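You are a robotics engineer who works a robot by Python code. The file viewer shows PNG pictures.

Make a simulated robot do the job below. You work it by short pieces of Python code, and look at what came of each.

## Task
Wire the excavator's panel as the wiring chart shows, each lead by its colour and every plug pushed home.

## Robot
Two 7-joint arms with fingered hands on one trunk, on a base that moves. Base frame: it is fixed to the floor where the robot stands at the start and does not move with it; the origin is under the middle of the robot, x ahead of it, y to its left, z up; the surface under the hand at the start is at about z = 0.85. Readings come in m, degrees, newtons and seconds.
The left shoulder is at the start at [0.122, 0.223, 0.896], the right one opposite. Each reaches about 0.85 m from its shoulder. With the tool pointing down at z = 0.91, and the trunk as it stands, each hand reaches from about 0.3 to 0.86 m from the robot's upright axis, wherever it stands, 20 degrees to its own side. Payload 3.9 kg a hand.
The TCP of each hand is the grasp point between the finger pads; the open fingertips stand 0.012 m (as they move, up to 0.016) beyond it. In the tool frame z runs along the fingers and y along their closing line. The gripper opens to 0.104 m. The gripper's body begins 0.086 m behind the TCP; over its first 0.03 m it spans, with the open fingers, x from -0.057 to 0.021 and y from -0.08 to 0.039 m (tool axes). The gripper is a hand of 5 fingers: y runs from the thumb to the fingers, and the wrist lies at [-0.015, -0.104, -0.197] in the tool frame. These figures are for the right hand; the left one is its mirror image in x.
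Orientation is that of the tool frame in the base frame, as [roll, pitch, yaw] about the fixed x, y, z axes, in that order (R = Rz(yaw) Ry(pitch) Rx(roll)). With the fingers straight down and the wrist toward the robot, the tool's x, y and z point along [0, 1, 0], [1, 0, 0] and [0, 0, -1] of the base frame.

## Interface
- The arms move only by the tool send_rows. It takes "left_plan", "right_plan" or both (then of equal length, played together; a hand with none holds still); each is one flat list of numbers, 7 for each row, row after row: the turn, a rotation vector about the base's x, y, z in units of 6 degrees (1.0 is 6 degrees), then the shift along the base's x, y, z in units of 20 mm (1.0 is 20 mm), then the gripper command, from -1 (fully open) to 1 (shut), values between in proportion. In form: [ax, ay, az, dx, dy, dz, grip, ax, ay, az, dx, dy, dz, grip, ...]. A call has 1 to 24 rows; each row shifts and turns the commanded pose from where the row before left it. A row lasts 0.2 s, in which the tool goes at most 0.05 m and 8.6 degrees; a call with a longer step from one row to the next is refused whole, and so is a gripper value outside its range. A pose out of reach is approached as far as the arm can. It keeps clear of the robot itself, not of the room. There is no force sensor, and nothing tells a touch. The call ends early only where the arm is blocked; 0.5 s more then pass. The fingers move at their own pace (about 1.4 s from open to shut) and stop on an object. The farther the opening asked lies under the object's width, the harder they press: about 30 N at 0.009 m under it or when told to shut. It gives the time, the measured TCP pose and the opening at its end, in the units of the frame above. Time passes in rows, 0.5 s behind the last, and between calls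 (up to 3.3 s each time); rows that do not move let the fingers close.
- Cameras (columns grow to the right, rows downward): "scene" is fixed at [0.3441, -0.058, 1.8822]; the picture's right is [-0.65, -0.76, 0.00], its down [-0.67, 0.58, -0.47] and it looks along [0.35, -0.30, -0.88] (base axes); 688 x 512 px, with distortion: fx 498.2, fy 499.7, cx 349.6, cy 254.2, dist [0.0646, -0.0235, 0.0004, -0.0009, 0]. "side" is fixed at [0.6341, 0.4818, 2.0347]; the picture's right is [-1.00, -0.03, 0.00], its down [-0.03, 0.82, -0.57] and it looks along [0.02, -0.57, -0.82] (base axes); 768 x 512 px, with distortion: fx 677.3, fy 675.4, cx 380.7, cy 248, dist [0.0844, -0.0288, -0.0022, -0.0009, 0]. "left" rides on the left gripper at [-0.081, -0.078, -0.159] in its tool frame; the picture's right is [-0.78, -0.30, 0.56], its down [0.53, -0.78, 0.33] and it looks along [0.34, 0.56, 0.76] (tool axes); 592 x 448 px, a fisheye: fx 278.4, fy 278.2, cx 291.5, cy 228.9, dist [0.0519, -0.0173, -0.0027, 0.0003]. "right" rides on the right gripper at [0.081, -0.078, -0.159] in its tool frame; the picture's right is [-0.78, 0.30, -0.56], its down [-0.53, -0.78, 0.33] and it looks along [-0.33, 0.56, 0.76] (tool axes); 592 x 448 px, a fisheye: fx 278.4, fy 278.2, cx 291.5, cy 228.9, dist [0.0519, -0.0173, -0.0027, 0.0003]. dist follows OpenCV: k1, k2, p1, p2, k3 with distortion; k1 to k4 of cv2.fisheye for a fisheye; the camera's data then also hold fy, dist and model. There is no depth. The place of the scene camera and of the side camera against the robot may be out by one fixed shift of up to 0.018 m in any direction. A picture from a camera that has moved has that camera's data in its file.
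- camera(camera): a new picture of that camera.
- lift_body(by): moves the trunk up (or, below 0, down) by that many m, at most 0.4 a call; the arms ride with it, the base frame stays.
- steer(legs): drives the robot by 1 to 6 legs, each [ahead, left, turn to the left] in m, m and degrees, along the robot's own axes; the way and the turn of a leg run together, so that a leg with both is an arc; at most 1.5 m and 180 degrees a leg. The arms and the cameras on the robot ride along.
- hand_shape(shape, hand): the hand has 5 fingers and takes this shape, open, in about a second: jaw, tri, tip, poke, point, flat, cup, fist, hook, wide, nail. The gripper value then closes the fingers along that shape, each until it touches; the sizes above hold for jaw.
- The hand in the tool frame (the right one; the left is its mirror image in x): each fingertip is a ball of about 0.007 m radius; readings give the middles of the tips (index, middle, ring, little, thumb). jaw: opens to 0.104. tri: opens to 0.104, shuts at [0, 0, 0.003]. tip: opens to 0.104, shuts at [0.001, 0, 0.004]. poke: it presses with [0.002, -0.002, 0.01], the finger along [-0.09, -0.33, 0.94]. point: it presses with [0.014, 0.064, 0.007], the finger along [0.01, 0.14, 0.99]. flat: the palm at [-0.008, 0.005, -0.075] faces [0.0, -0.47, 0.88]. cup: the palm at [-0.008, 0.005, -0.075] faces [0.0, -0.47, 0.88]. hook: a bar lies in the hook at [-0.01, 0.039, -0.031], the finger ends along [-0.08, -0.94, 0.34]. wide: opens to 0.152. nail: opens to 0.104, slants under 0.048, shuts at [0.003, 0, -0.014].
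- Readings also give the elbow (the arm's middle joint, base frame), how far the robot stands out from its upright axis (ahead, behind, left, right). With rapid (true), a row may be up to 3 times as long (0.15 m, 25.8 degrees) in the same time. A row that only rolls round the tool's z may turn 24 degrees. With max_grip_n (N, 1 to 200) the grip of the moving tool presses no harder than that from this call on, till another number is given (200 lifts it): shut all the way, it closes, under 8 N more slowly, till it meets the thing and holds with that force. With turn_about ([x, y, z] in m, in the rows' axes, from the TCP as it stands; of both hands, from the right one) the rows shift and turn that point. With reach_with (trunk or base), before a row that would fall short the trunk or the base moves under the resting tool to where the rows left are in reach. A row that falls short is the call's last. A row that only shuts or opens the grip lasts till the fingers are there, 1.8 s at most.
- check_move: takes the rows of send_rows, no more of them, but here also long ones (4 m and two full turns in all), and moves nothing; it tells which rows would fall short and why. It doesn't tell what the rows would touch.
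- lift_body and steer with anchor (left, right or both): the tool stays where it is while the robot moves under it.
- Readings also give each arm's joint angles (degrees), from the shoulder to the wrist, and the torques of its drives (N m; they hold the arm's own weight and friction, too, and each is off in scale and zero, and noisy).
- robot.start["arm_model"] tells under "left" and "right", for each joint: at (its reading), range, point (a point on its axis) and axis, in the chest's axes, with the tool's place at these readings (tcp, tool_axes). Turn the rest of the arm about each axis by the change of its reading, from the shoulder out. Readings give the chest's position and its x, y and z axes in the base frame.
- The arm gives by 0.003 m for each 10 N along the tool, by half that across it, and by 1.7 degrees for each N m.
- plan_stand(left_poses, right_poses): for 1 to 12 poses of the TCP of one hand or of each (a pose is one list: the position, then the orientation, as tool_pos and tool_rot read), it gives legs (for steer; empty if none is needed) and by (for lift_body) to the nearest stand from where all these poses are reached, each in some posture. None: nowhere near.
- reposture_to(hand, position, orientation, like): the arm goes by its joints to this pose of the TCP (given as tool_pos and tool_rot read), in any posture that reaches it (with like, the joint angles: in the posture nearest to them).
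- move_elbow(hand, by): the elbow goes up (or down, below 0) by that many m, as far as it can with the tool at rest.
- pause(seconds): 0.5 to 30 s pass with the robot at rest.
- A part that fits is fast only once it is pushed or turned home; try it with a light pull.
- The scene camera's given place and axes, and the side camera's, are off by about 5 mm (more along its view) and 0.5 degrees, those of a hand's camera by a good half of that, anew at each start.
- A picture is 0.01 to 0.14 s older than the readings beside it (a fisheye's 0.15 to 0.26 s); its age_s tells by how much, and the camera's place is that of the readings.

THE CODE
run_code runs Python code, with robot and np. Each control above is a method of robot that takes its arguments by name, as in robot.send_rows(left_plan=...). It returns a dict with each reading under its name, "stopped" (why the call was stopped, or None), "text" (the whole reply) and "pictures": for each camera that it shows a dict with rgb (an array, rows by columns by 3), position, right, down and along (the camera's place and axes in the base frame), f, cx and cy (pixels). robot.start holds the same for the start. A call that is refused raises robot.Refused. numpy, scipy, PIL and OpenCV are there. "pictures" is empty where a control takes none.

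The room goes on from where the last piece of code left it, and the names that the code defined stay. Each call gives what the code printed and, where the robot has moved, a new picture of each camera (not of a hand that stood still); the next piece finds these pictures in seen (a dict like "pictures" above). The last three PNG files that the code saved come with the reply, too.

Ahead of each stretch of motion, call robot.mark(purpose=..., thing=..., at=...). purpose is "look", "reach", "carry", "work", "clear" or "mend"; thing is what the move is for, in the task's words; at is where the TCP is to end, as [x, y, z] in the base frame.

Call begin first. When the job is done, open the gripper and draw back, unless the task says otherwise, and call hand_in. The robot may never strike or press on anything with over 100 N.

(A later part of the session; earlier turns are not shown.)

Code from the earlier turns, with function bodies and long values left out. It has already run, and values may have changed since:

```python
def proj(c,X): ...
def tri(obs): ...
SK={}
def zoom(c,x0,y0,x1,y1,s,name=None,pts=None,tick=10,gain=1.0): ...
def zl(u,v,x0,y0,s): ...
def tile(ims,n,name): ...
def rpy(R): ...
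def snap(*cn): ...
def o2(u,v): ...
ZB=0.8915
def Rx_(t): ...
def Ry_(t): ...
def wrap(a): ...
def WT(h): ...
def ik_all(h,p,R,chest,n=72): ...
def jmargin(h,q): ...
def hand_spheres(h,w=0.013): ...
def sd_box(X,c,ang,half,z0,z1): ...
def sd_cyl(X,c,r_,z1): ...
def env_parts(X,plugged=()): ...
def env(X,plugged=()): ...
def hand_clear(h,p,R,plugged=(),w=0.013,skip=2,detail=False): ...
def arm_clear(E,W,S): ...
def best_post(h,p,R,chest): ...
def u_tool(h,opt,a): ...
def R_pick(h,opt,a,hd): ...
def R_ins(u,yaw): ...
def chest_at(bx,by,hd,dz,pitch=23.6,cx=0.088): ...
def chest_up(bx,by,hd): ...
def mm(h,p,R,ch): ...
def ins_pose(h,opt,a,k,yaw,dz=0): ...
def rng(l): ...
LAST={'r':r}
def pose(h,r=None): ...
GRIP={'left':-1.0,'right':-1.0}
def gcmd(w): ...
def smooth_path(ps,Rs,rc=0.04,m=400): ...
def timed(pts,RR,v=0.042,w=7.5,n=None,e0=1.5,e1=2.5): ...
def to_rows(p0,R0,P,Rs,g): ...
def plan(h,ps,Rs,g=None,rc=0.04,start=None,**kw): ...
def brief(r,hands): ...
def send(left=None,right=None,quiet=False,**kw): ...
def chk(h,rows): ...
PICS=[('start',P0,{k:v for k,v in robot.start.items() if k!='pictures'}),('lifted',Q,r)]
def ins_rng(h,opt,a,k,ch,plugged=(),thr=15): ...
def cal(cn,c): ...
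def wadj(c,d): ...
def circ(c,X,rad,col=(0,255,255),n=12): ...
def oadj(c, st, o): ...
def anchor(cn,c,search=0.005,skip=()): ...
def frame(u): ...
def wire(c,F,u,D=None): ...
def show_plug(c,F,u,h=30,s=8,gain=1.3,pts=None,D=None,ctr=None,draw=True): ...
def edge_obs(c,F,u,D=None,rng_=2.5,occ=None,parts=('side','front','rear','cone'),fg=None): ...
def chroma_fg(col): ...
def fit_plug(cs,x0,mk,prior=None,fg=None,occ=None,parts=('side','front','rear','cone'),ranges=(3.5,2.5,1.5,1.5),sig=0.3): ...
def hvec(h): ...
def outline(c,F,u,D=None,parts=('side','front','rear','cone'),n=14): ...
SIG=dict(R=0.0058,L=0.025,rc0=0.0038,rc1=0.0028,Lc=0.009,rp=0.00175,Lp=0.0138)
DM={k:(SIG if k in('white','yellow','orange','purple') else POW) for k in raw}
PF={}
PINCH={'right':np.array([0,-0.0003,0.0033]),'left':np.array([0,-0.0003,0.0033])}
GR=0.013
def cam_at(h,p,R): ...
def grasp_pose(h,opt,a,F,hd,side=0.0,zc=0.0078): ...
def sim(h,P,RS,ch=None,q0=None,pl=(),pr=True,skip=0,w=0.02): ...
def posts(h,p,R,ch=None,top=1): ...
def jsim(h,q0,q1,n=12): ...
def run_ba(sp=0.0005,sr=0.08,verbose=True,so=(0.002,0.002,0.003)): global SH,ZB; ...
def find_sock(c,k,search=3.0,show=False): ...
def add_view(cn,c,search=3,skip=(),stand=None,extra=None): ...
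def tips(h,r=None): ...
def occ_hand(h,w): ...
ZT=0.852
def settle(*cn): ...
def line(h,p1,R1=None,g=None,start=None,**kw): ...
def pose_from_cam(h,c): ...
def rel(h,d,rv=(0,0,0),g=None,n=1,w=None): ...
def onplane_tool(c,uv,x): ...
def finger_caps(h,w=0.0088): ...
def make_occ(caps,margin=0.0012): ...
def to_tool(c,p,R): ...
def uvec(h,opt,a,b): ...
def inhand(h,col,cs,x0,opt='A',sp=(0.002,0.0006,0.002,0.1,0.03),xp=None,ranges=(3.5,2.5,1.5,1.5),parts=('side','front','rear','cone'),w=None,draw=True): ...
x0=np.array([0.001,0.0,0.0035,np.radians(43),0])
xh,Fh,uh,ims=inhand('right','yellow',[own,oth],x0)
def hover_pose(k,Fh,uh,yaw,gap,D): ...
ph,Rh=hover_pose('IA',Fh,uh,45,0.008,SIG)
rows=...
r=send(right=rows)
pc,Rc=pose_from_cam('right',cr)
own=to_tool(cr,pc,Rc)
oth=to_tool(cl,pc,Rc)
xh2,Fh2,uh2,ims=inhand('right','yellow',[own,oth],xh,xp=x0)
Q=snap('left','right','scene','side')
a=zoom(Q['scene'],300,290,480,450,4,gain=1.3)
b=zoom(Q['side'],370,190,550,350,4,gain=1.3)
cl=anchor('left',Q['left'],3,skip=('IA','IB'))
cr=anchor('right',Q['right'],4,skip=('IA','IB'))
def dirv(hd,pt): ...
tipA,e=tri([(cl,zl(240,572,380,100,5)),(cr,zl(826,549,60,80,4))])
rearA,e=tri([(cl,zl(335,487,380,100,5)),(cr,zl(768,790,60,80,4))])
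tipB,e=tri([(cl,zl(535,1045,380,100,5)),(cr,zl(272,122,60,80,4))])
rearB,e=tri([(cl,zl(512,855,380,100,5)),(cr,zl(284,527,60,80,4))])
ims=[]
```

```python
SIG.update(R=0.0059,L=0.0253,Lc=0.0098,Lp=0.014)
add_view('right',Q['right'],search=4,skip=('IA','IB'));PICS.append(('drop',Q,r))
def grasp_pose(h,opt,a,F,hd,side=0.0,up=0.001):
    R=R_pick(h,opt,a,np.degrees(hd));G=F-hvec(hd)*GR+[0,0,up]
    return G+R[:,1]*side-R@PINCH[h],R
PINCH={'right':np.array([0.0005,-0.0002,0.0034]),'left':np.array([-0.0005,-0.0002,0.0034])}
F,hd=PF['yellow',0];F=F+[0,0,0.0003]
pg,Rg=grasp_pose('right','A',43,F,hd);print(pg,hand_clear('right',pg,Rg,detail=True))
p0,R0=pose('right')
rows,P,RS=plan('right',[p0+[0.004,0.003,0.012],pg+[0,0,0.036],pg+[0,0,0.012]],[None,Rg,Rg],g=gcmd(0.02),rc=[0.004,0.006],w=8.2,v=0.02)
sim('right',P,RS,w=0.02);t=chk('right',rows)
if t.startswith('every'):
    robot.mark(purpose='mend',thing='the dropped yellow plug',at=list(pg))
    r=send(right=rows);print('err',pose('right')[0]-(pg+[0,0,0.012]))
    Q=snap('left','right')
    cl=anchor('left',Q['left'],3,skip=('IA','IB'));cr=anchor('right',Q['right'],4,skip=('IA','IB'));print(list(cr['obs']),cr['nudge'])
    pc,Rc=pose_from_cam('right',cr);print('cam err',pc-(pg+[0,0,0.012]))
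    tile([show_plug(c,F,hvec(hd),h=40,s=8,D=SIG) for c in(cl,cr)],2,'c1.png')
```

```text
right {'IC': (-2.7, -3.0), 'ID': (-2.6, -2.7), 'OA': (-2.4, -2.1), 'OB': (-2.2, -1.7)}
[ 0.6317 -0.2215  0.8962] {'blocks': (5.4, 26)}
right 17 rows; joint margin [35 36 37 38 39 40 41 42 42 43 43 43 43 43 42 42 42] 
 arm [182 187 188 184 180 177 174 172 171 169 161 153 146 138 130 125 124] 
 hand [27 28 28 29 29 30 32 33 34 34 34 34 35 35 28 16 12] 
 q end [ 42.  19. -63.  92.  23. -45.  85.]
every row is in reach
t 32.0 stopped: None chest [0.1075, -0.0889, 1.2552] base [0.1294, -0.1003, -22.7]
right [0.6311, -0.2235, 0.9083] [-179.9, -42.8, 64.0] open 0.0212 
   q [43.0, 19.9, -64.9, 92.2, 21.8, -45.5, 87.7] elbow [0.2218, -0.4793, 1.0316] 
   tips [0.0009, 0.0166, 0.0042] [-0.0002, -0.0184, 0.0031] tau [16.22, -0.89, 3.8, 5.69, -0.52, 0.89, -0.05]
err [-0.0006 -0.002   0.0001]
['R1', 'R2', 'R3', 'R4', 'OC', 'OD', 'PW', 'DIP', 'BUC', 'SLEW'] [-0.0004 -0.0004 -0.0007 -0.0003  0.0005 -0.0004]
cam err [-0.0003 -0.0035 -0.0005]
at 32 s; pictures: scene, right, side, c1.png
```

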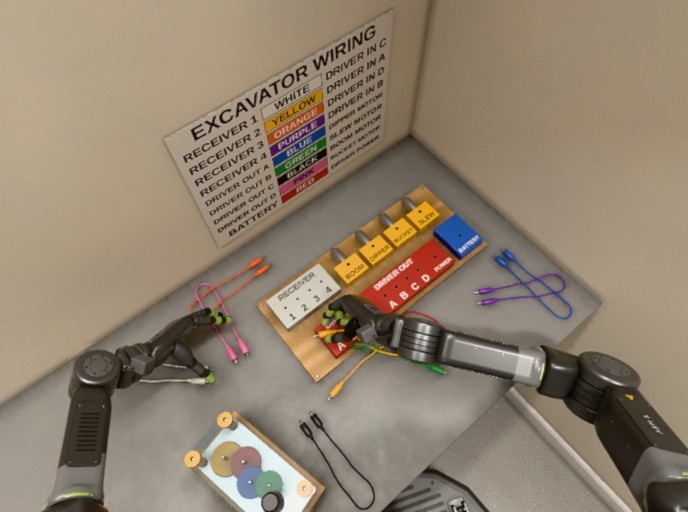

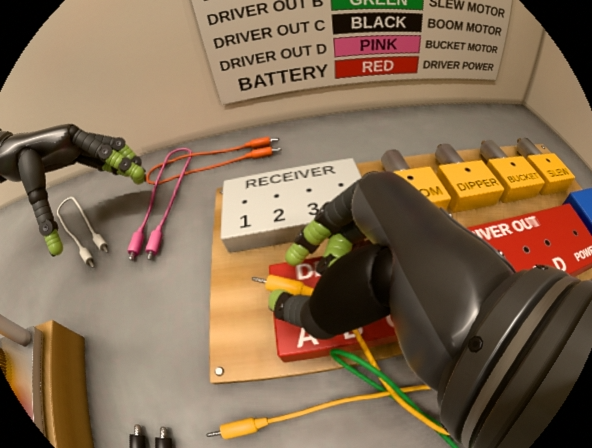

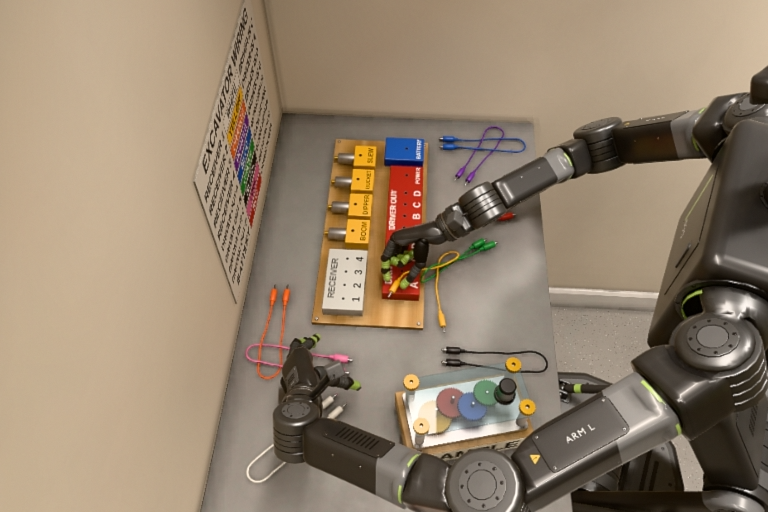

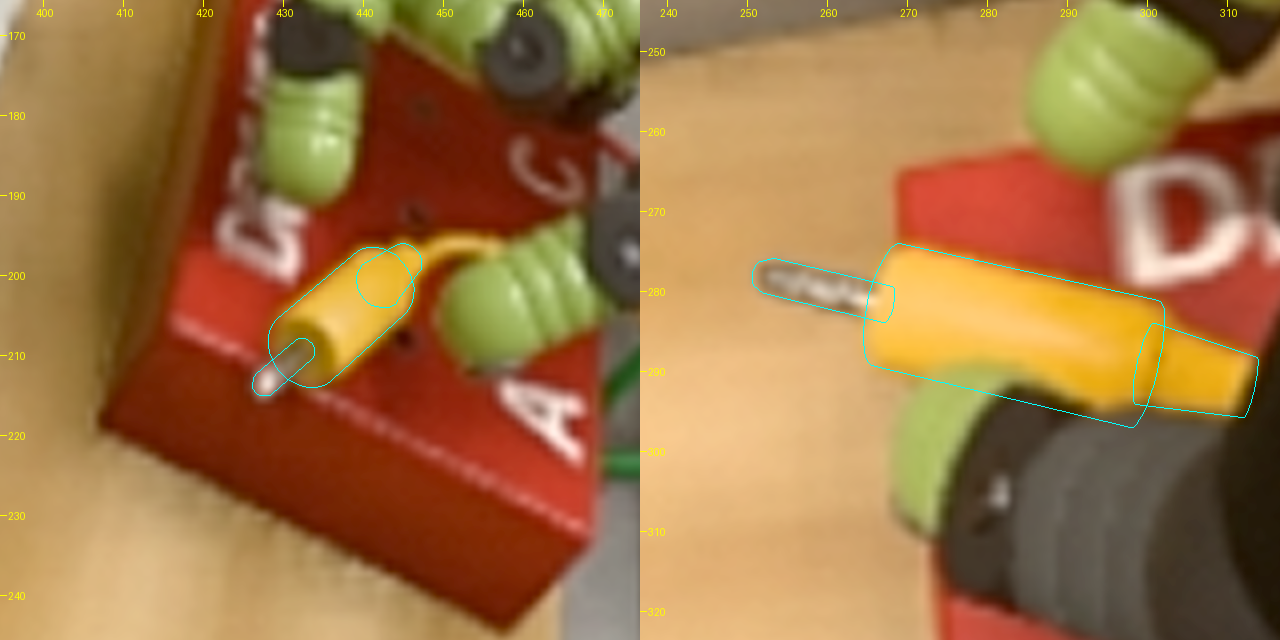

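```python
add_view('right',Q['right'],search=4,skip=('IA','IB'))
d=pg+[0,0,-0.0006]-pc
rows=np.vstack([rel('right',[d[0],d[1],d[2]*0.5]),rel('right',[0,0,d[2]*0.5],w=[2,1]),rel('right',[0,0,0],g=1.0)])
r=send(right=rows,max_grip_n=6)
def look(h,col,x_init,skip=(),other=True,opt='A',xp=None,name='c1.png',**kw):
    global Q,cO,cX,pc,Rc
    o='left' if h=='right' else 'right'
    Q=snap(h,o) if other else snap(h)
    cO=anchor(h,Q[h],4,skip=skip);pc,Rc=pose_from_cam(h,cO);cs=[to_tool(cO,pc,Rc)]
    print('sockets',list(cO.get('obs',[])),'nudge',np.round(cO.get('nudge',np.zeros(6))*1000,1))
    x1=inhand(h,col,cs,x_init,opt,xp=xp,**kw)
    if other:
        cX=anchor(o,Q[o],3,skip=skip);cs.append(to_tool(cX,pc,Rc));x1=inhand(h,col,cs,x_init,opt,xp=xp,**kw)
    tile(x1[3],2,name);return x1[:3]
x0=np.array([0.0,0.0,0.0038,np.radians(43),0])
xa,Fh,uh=look('right','yellow',x0,skip=('IA','IB'),w=0.0105)
if r['right_opening']>0.007:
    r=send(right=rel('right',[0,0,0.022],w=[1,2,2,1]))
    xb,Fh,uh=look('right','yellow',xa,skip=('IA','IB'),xp=x0,name='c2.png',w=0.0105)
```

```text
right {'R1': (-0.6, -0.8), 'R2': (-0.7, -0.7), 'R3': (-0.6, -0.8), 'R4': (-0.6, -0.8), 'OC': (-0.2, -0.7), 'OD': (-0.2, -0.7), 'PW': (-0.2, -0.8), 'DIP': (-0.5, -0.8), 'BUC': (-0.3, -0.7), 'SLEW': (-0.2, -0.6)}
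t 33.9 stopped: None chest [0.1067, -0.0882, 1.2551] base [0.1294, -0.1003, -22.7]
right [0.6315, -0.2188, 0.8972] [-179.9, -42.9, 64.0] open 0.0034 
   q [42.0, 18.9, -65.1, 90.5, 20.6, -44.2, 87.7] elbow [0.2203, -0.4757, 1.0261] 
   tips [0.0009, 0.0102, 0.0048] [0.0007, -0.0105, 0.0047] tau [14.2, -0.9, 2.65, 3.95, -0.52, 0.53, -0.19]
sockets ['R1', 'R2', 'R3', 'R4', 'OB', 'OC', 'OD', 'BOOM', 'BUC', 'SLEW'] nudge [ 0.2 -0.9  0.7  0.6 -0.8  0.1]
pinch [-2.79  0.74  4.54] a,b [43.44 -0.08] tip [16.81  0.7  23.1 ] [16] rms 0.53
pinch [-2.6   0.58  4.12] a,b [39.57 -1.83] tip [18.2  -0.28 21.31] [16, 22] rms 0.77
at 34 s; pictures: scene, right, side, c1.png
```

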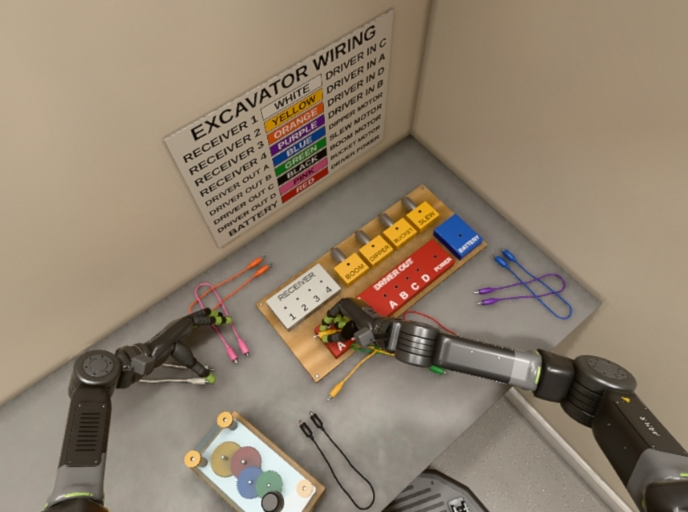

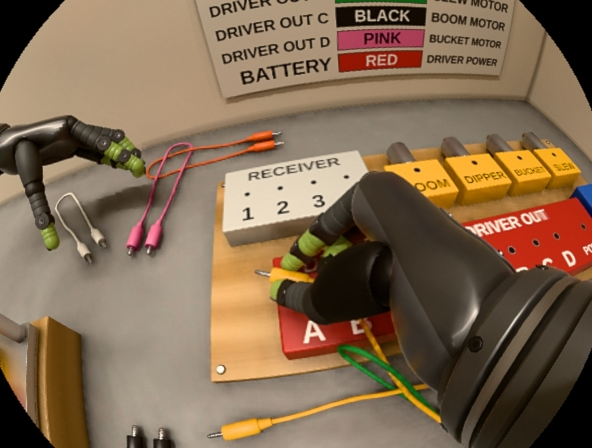

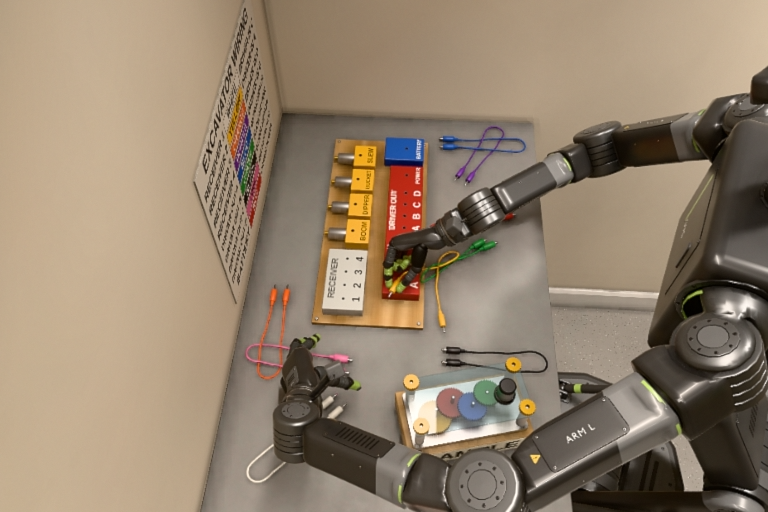

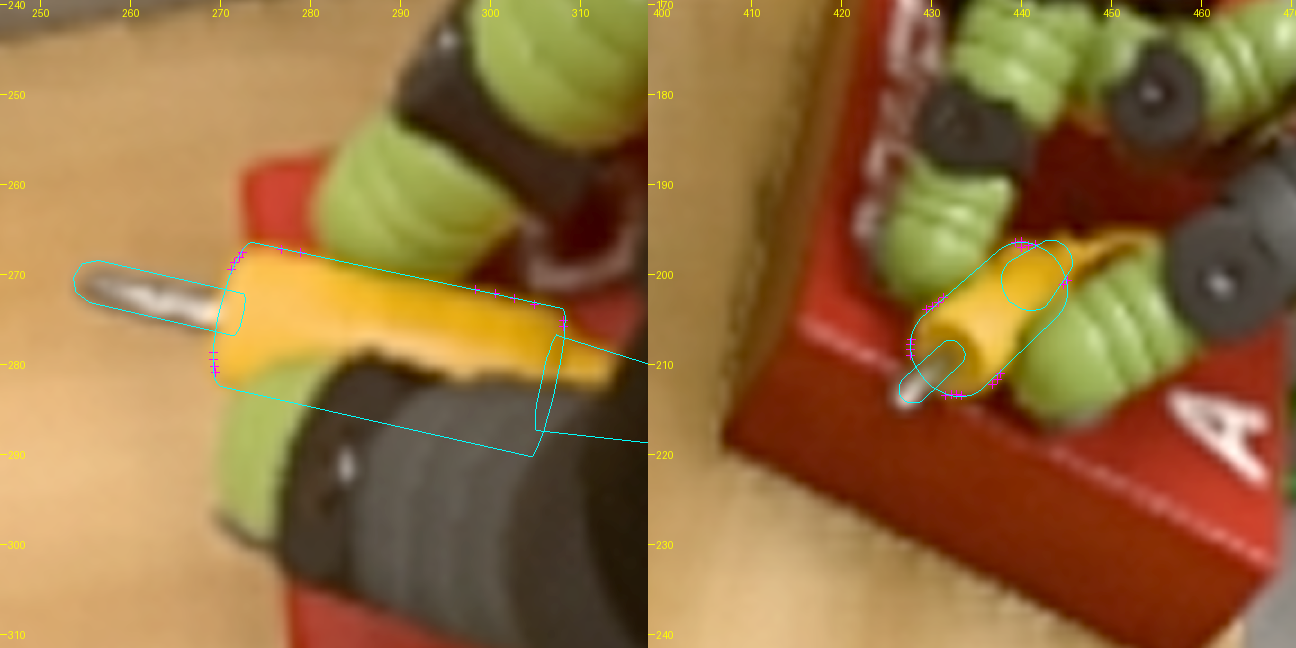

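```python
robot.mark(purpose='carry',thing='yellow plug to DRIVER IN A',at=[0.617,-0.227,0.922])
r=send(right=rel('right',[0,0,0.022],w=[1,2,2,1]));print(r['right_fingertips'])
xb,Fh,uh=look('right','yellow',xa,skip=('IA','IB'),xp=x0,name='c2.png',w=0.009)
```

```text
t 35.2 stopped: None chest [0.107, -0.0882, 1.2551] base [0.1294, -0.1003, -22.7]
right [0.6324, -0.218, 0.9191] [179.9, -43.1, 64.2] open 0.0001 
   q [43.2, 19.4, -64.1, 93.2, 22.0, -47.1, 87.6] elbow [0.2295, -0.4817, 1.0337] 
   tips [0.0019, 0.0034, 0.0037] [0.0001, -0.0081, 0.0035] tau [16.45, -0.64, 3.94, 4.87, -0.43, 1.16, -0.12]
[[0.0019, 0.0034, 0.0037], [-0.0092, -0.0043, -0.0478], [-0.0258, -0.0071, -0.0558], [-0.0363, -0.0089, -0.0626], [0.0001, -0.0081, 0.0035]]
sockets ['R1', 'R2', 'R3', 'OC', 'OD', 'PW', 'BUC', 'SLEW'] nudge [ 0.6 -2.  -1.2 -0.2 -0.3 -0.4]
pinch [ 0.37  0.16 -6.05] a,b [8.3  0.39] tip [27.09  0.35 -2.15] [8] rms 2.22
pinch [-0.07  0.26  0.46] a,b [48.28 -7.29] tip [17.75 -3.16 20.45] [1, 4] rms 1.52
at 35 s; pictures: scene, right, side, c2.png
```

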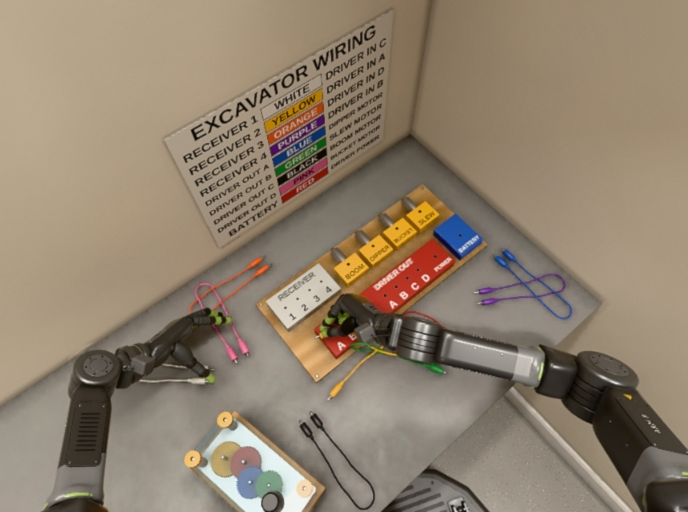

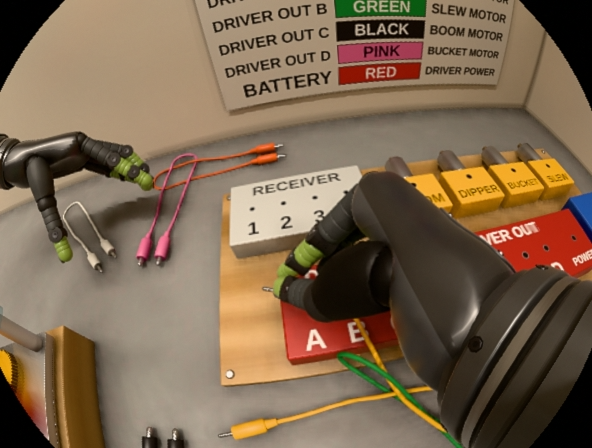

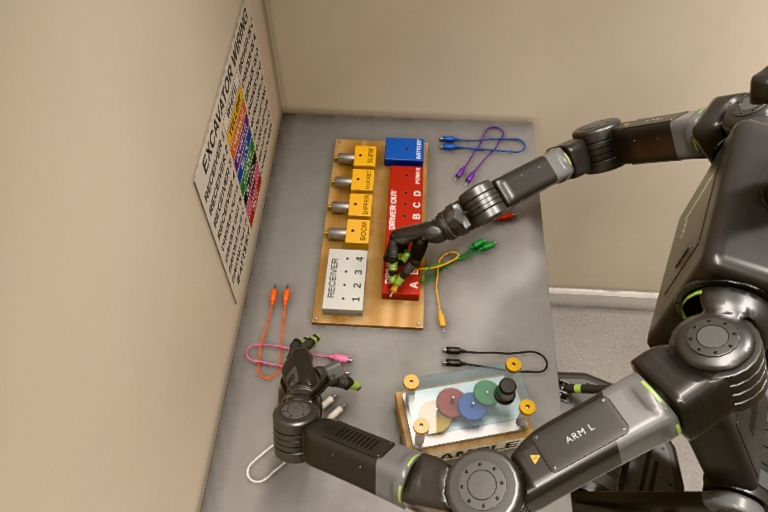

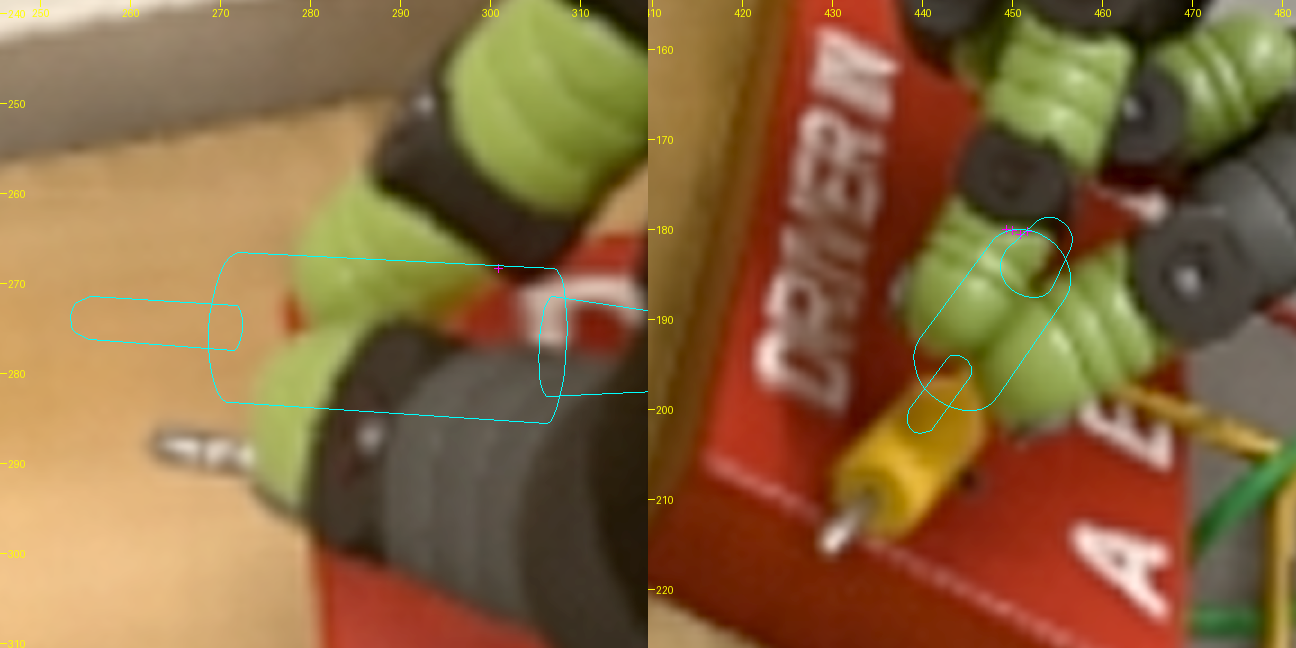

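```python
robot.mark(purpose='mend',thing='the dropped yellow plug',at=[0.632,-0.22,0.895])
r=robot.hand_shape(shape='nail',hand='right');LAST['r']=r;GRIP['right']=-1.0
print(r['right_fingertips'],r['right_opening'])
r=send(right=rel('right',[0,0,0],g=gcmd(0.022)));print(r['right_fingertips'])
Q=snap('left','right')
zoom(Q['left'],415,130,510,225,10,'c1.png',gain=1.6)
zoom(Q['right'],255,215,350,320,9,'c2.png',gain=1.6)
```

```text
[[0.0006, 0.0511, 0.0051], [-0.0089, -0.0041, -0.0478], [-0.0232, -0.0072, -0.0575], [-0.0363, -0.0089, -0.0626], [0.0004, -0.0536, 0.0033]] 0.0946
t 38.9 stopped: None chest [0.1071, -0.0882, 1.2551] base [0.1294, -0.1003, -22.7]
right [0.6324, -0.218, 0.9189] [179.9, -43.2, 64.1] open 0.0211 
   q [43.2, 19.4, -64.1, 93.2, 22.0, -47.0, 87.6] elbow [0.2263, -0.4814, 1.0323] 
   tips [0.003, 0.0175, -0.0142] [0.0022, -0.019, -0.0146] tau [16.27, -0.89, 3.93, 5.53, -0.5, 1.06, -0.06]
[[0.003, 0.0175, -0.0142], [-0.0089, -0.0041, -0.0478], [-0.0248, -0.0071, -0.0564], [-0.0363, -0.0089, -0.0626], [0.0022, -0.019, -0.0146]]
at 39 s; pictures: scene, right, side, c1.png, c2.png
```

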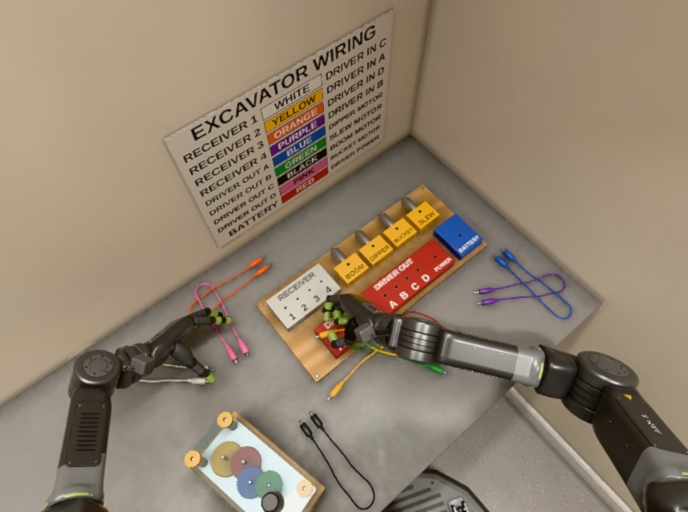

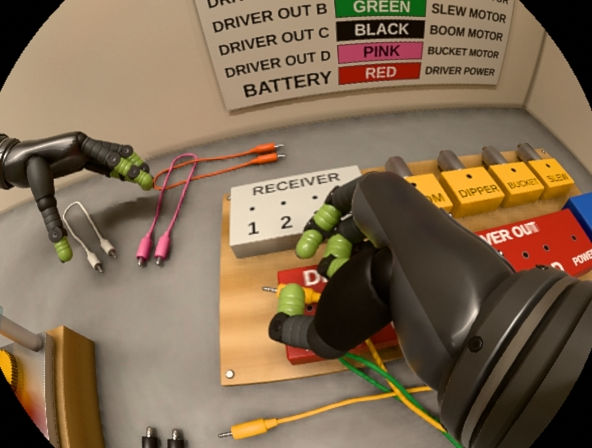

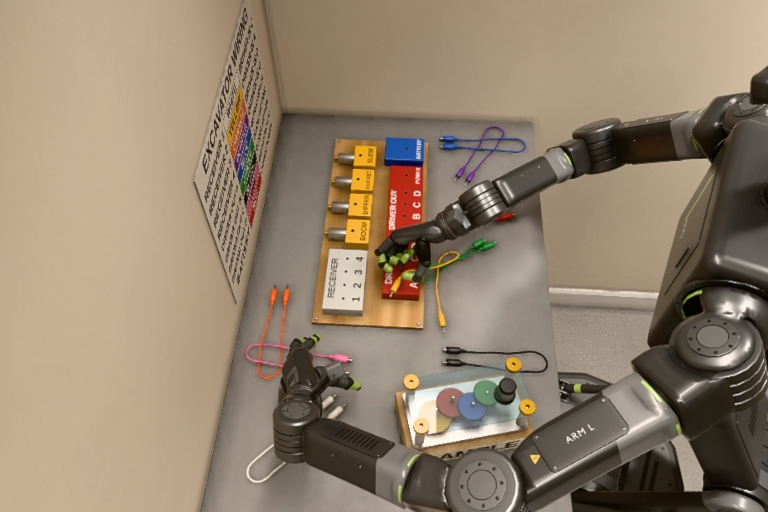

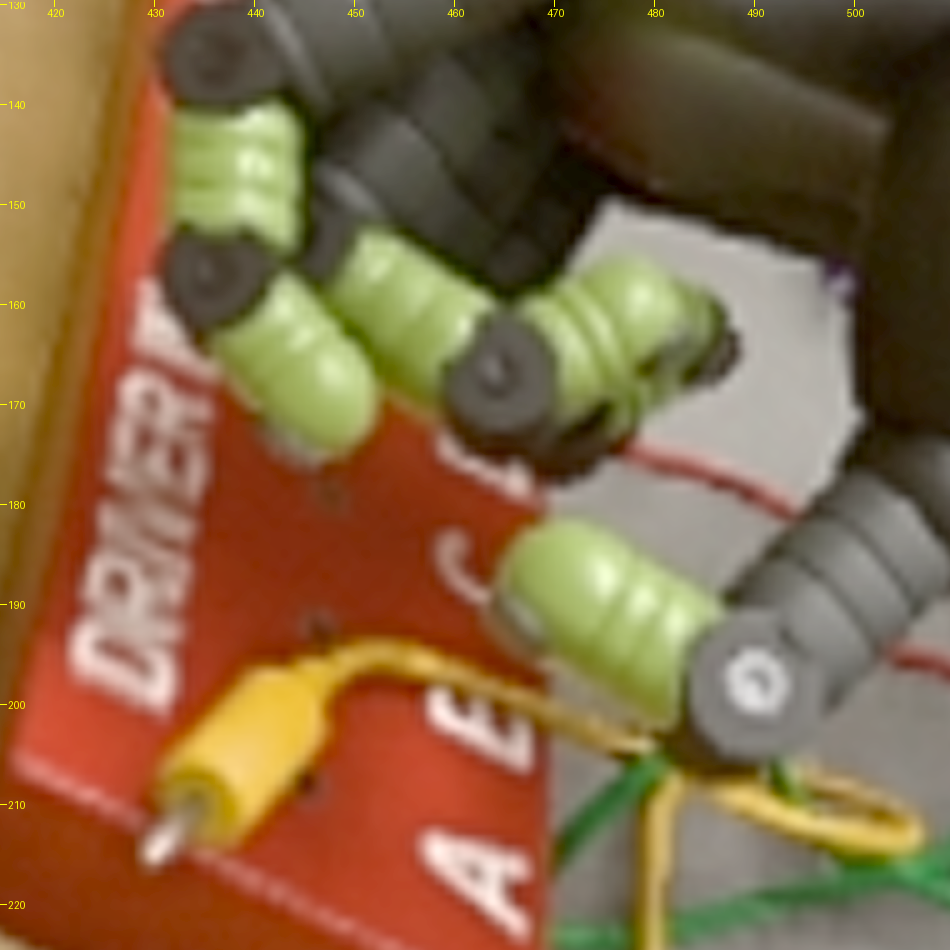

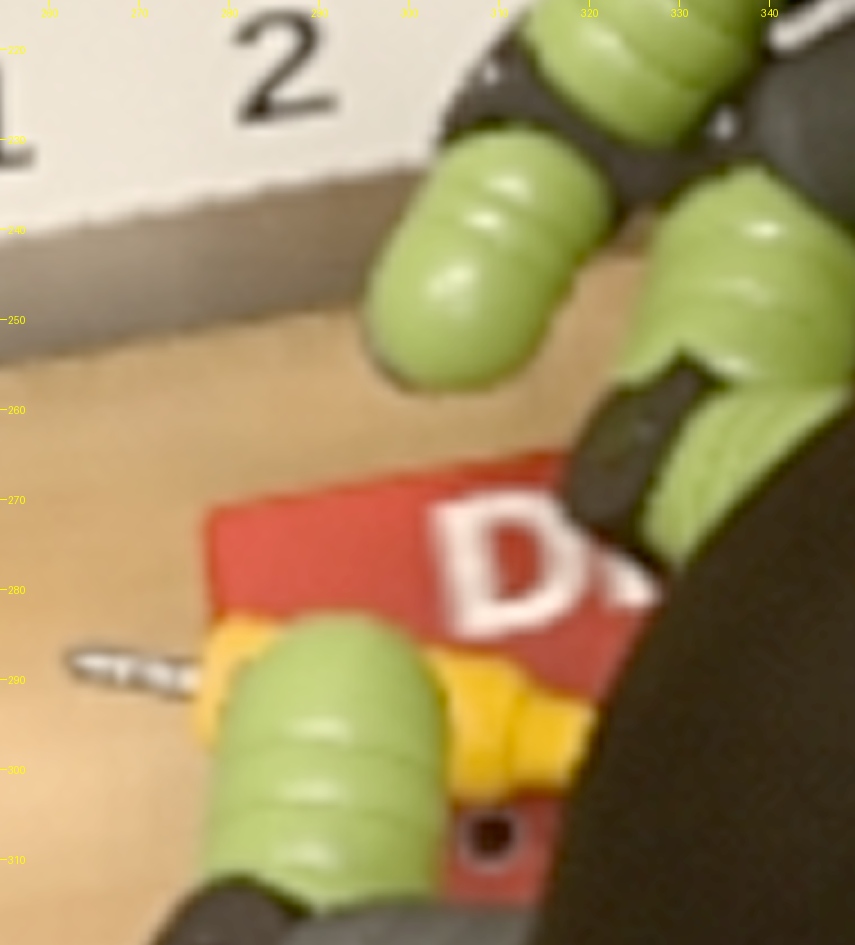

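```python
SHAPE={'right':'nail','left':'jaw'}
_hs_tip=hand_spheres
def hand_spheres(h,w=0.013):
    y=w/2+0.007
    if SHAPE[h]=='nail':
        S=[(.003,y,-.0143,.007),(.002,-y,-.0146,.007),(.003,y+.016,-.022,.008),(.004,.046,-.046,.009),(.005,.034,-.06,.01),(.006,.022,-.075,.014),
           (.001,-y-.021,-.021,.0095),(0,-.04,-.048,.012),(0,-.038,-.065,.015),(0,-.035,-.085,.018)]
    else:
        S=[(.001,y,.004,.007),(.0005,-y,.003,.007),(.001,y+.007,-.012,.008),(.002,.031,-.037,.009),(.004,.027,-.055,.01),(.006,.022,-.075,.014),
           (.001,-y-.009,-.017,.0095),(0,-.034,-.045,.012),(0,-.036,-.064,.015),(0,-.035,-.085,.018)]
    S+=[(-.011,.027,-.037,.008),(-.010,.003,-.033,.008),(-.009,-.004,-.048,.007),(-.028,.024,-.044,.008),(-.026,.001,-.041,.008),(-.025,-.007,-.056,.007),
        (-.043,.016,-.052,.008),(-.04,-.001,-.049,.008),(-.0364,-.008,-.062,.007),(-.046,.01,-.074,.011)]
    F=np.array([-.015,-.0713,-.1533]);a=np.array([0,.602,.799])
    for s_ in(.06,.09,.115):
        for x in(-.038,-.017,.003): S.append((x,F[1]+s_*a[1],F[2]+s_*a[2],.018))
    for s_ in(0,.03): S.append(tuple(F+s_*a)+(.04,))
    S+=[(-.015,-.1044,-.1972,.062),(.086,-.086,-.170,.024),(.05,-.083,-.168,.008),(.025,-.08,-.165,.02)]
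    S=np.array(S)
    if h=='left': S[:,0]*=-1
    return S
def finger_caps(h,w=0.0088):
    S=hand_spheres(h,w-0.002);P=S[:,:3]
    return [(P[a],P[b],r_) for a,b,r_ in((0,2,.007),(2,3,.008),(3,5,.009),(1,6,.0078),(6,7,.0095),(7,9,.016),(10,11,.008),(11,12,.007),(13,14,.008),(16,17,.008))]
PINCH['right']=np.array([0.0026,-0.0007,-0.0144])
def locate(col,i,cs,z=None,pitch=False,occ=None,fg=None,name='c1.png',ranges=(3.5,2.5,1.5,1.5)):
    F,hd=PF[col,i];D=DM[col];z=ZT+D['R'] if z is None else z
    mk=lambda x:(x[:3],dirv(x[3],x[4]),D)
    x,OB,s=fit_plug(cs,np.r_[F,hd,0],mk,prior=lambda x:np.array([(x[2]-z)/(0.003 if pitch else 0.0004),x[4]/(0.2 if pitch else 0.01),(x[0]-F[0])/0.01,(x[1]-F[1])/0.01]),fg=fg or chroma_fg(col),occ=occ,ranges=ranges)
    print(col,i,x[:3],np.round(np.degrees(x[3:]),1),'moved',np.round((x[:3]-F)*1000,1),[len(o) for o in OB],'rms %.2f'%np.sqrt(np.mean(s.fun**2)));PF[col,i]=(x[:3].copy(),x[3])
    ims=[]
    for c,ob in zip(cs,OB):
        px=np.linalg.norm(np.diff(proj(c,[x[:3],x[:3]+0.001*c['right']]),axis=0));hh=int(np.clip(28*px,14,45))
        ims.append(show_plug(c,*mk(x)[:2],h=hh,s=int(240/hh),D=D,pts=[tuple(o[1])+((255,0,255),) for o in ob]))
    if name: tile(ims,min(3,len(ims)),name)
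    return ims
def world_occ(h,p,R,w): return make_occ([(p+R@a,p+R@b,r_) for a,b,r_ in finger_caps(h,w)])
cl=anchor('left',Q['left'],3,skip=('IA','IB','IC'));cr=anchor('right',Q['right'],4,skip=('IB',));pc,Rc=pose_from_cam('right',cr)
PF['yellow',0]=(PF['yellow',0][0]+[-0.0025,0,0],np.radians(68))
locate('yellow',0,[cl,cr],z=ZB+0.0059,pitch=True,occ=world_occ('right',pc,Rc,0.023),fg=lambda pr,g:-(g@np.array([0,1,-.5])))
F,hd=PF['yellow',0]
for a in(20,25,28,32):
    pg,Rg=grasp_pose('right','A',a,F,hd,up=0.0016);print(a,pg,hand_clear('right',pg,Rg,w=0.022,detail=True))
```

```text
yellow 0 [ 0.6356 -0.2087  0.8938] [68.2  4.2] moved [-0.3 -1.5  1. ] [46, 12] rms 0.89
20 [ 0.6323 -0.2188  0.881 ] {'board': (29.6, 6), 'blocks': (4.7, 6)}
25 [ 0.6328 -0.2176  0.8813] {'board': (29.2, 6), 'blocks': (4.3, 6)}
28 [ 0.6331 -0.2169  0.8815] {'board': (29.0, 6), 'blocks': (4.1, 6)}
32 [ 0.6334 -0.216   0.8818] {'board': (28.7, 6), 'blocks': (3.8, 6)}
at 39 s; pictures: c1.png
```

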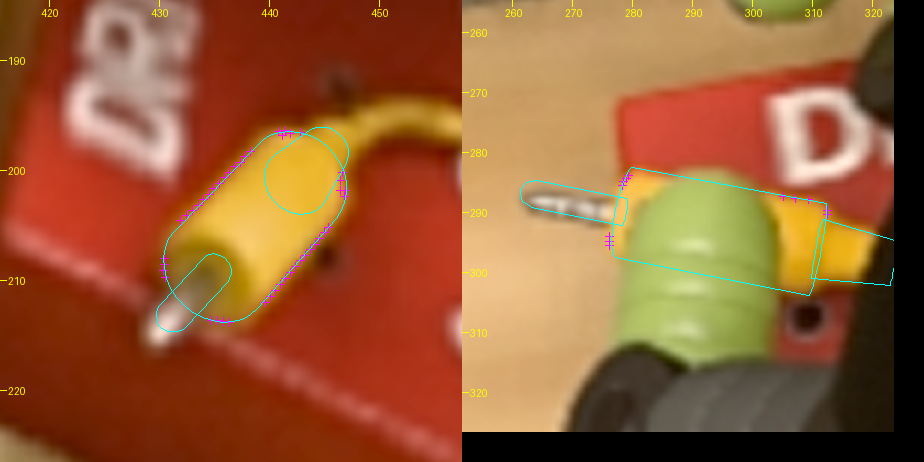

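```python
F[2]=ZB+0.0059;PF['yellow',0]=(F,hd)
pg,Rg=grasp_pose('right','A',28,F,hd,up=0.002)
rows,P,RS=plan('right',[pg+[0,0,0.012],pg],[Rg,Rg],start=(pc,Rc),rc=0.008,v=0.014)
r=send(right=rows)
Q=snap('left','right')
cl=anchor('left',Q['left'],3,skip=('IA','IB','IC'));cr=anchor('right',Q['right'],4,skip=('IB','IA'));pc,Rc=pose_from_cam('right',cr)
print('cam err',pc-pg,'tips z over block',(pc+np.array(r['right_fingertips'])[[0,4]]@Rc.T)[:,2]-ZB)
tile([show_plug(c,F,hvec(hd),h=40,s=8,D=SIG) for c in(cl,cr)],2,'c1.png')
```

```text
t 40.2 stopped: None chest [0.1071, -0.0882, 1.2554] base [0.1294, -0.1003, -22.7]
right [0.632, -0.215, 0.8824] [180.0, -27.9, 68.0] open 0.0213 
   q [48.9, 14.9, -71.3, 87.1, 22.9, -55.6, 81.3] elbow [0.2564, -0.4649, 1.0501] 
   tips [0.0027, 0.0178, -0.0125] [0.0022, -0.019, -0.0146] tau [16.67, -1.1, 4.01, 4.72, -0.62, 0.87, -0.09]
cam err [0.0001 0.0003 0.0024] tips z over block [0.0087 0.0103]
at 40 s; pictures: scene, right, side, c1.png
```

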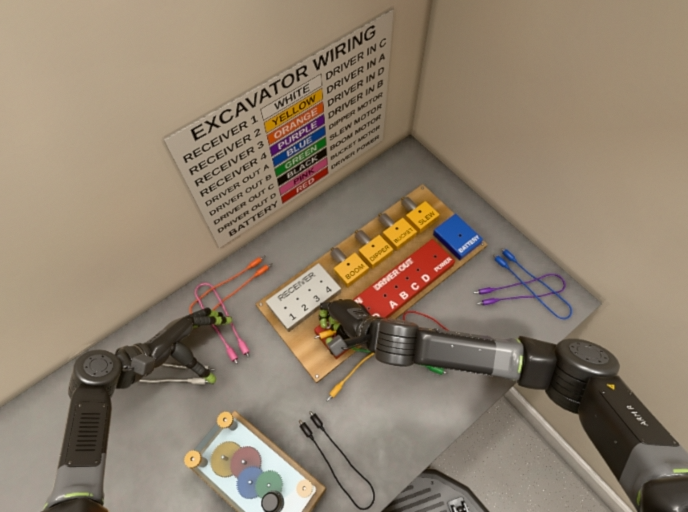

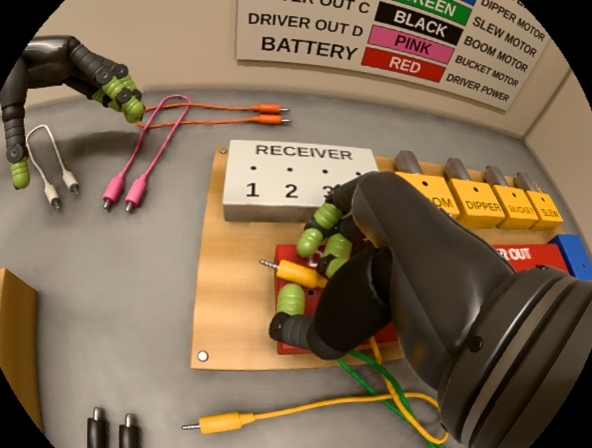

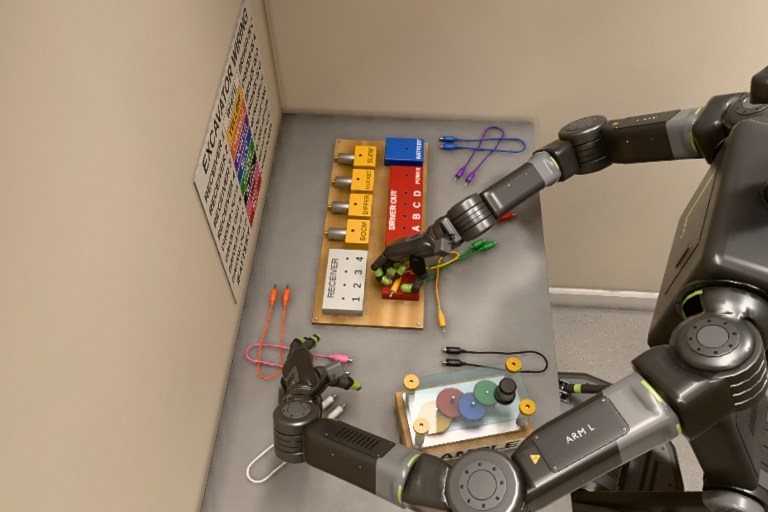

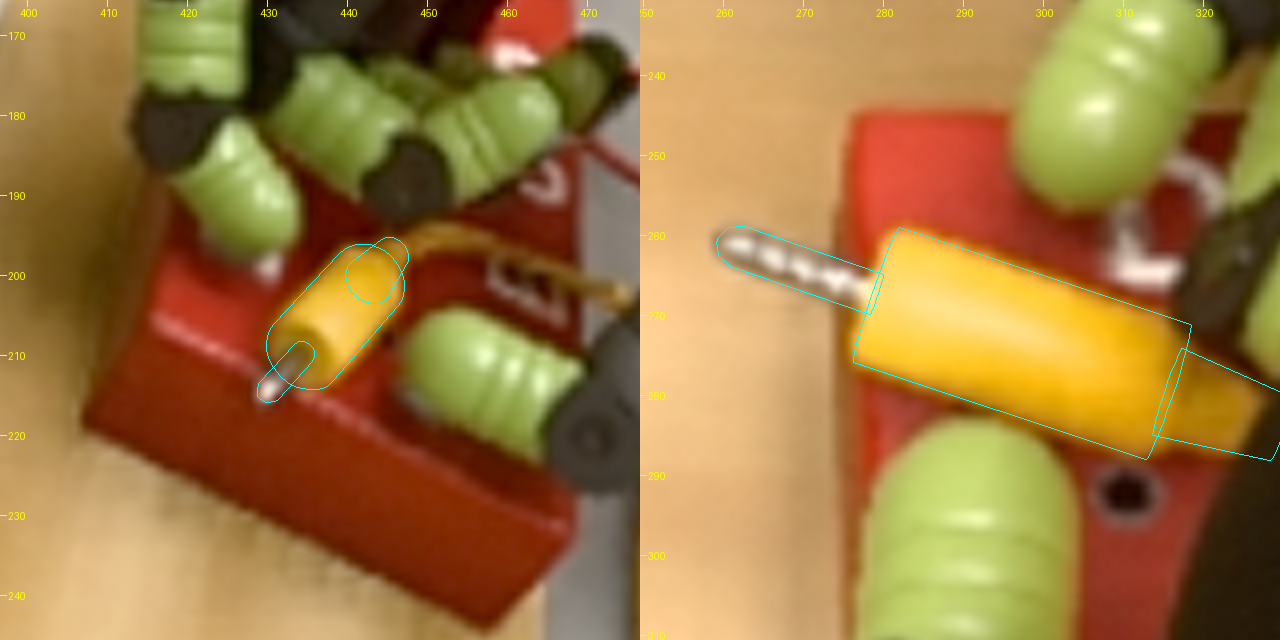

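```python
add_view('right',Q['right'],search=4,skip=('IB',))
r=send(right=rel('right',[0,0,-0.003],n=1))
Q=snap('left','right')
cl=anchor('left',Q['left'],3,skip=('IA','IB','IC'));cr=anchor('right',Q['right'],4,skip=('IB',));pc,Rc=pose_from_cam('right',cr)
print('cam err',pc-pg,'pinch z over block',(pc+Rc@PINCH['right'])[2]-ZB)
tile([show_plug(c,F,hvec(hd),h=40,s=8,D=SIG) for c in(cl,cr)],2,'c1.png')
```

```text
right {'R1': (-1.8, 1.6), 'R2': (-1.9, 1.5), 'R3': (-1.8, 1.3), 'IA': (-2.3, 1.3), 'BOOM': (-1.6, 0.7), 'DIP': (-1.2, 0.5), 'BUC': (-0.9, 0.4), 'SLEW': (-0.7, 0.2)}
t 40.7 stopped: None chest [0.1067, -0.0881, 1.2555] base [0.1294, -0.1003, -22.7]
right [0.6326, -0.2149, 0.8812] [180.0, -28.0, 68.0] open 0.0213 
   q [48.7, 14.8, -71.3, 86.8, 22.7, -55.2, 81.3] elbow [0.2589, -0.4622, 1.047] 
   tips [0.0027, 0.0178, -0.0125] [0.0022, -0.019, -0.0146] tau [15.57, -1.28, 3.31, 3.76, -0.37, 0.48, -0.22]
cam err [-0.0005 -0.0001 -0.0006] pinch z over block 0.007285858797678957
at 41 s; pictures: scene, side, c1.png
```

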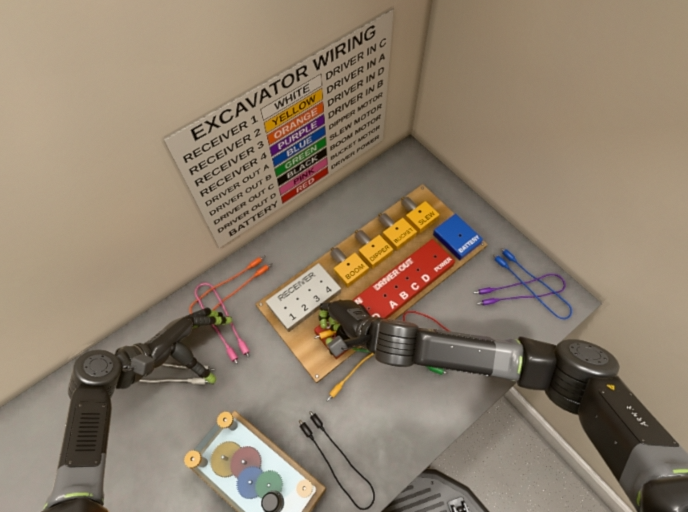

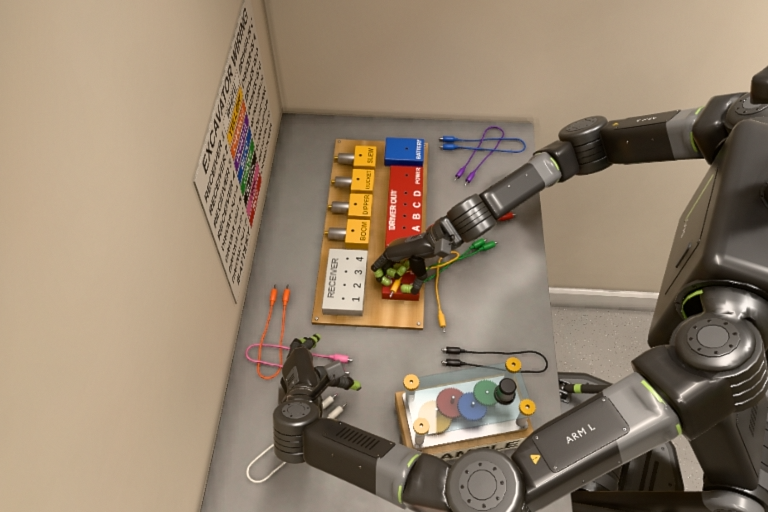

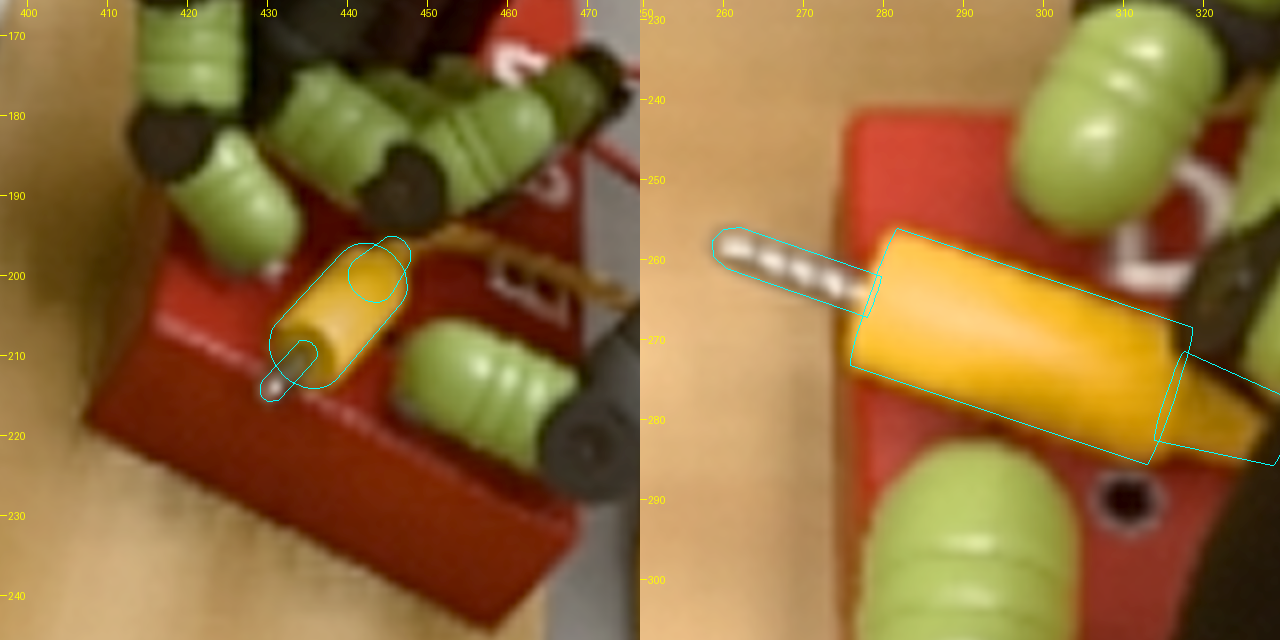

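```python
r=send(right=rel('right',[0,0,0],g=1.0),max_grip_n=5)
x0=np.r_[PINCH['right'],np.radians(28),0]
xa,Fh,uh=look('right','yellow',x0,skip=('IA','IB','IC'),w=0.0105,sp=(0.002,0.001,0.002,0.1,0.05))
print('pinch z over block',(pc+Rc@PINCH['right'])[2]-ZB,'plug z',(pc+Rc@xa[:3])[2]-ZB)
```

```text
t 41.4 stopped: None chest [0.1069, -0.088, 1.2554] base [0.1294, -0.1003, -22.7]
right [0.633, -0.2148, 0.8809] [180.0, -27.9, 68.0] open 0.0114 
   q [48.7, 14.7, -71.3, 86.7, 22.7, -55.2, 81.3] elbow [0.2589, -0.4622, 1.047] 
   tips [0.004, 0.0116, -0.0123] [0.0031, -0.0143, -0.015] tau [15.19, -0.84, 3.43, 4.19, -0.54, 0.4, -0.06]
sockets ['R1', 'R2', 'R3', 'R4', 'BOOM', 'DIP', 'BUC', 'SLEW'] nudge [-0.1 -1.4 -1.7 -0.7  0.7  0.3]
pinch [  4.11  -2.31 -16.64] a,b [29.08  1.63] tip [27.7  -1.54 -3.53] [29] rms 0.70
pinch [  3.15  -0.84 -13.87] a,b [25.79  0.09] tip [27.46 -0.8  -2.12] [29, 26] rms 0.82
pinch z over block 0.00661074159469377 plug z 0.006401412830298492
at 41 s; pictures: scene, right, side, c1.png
```

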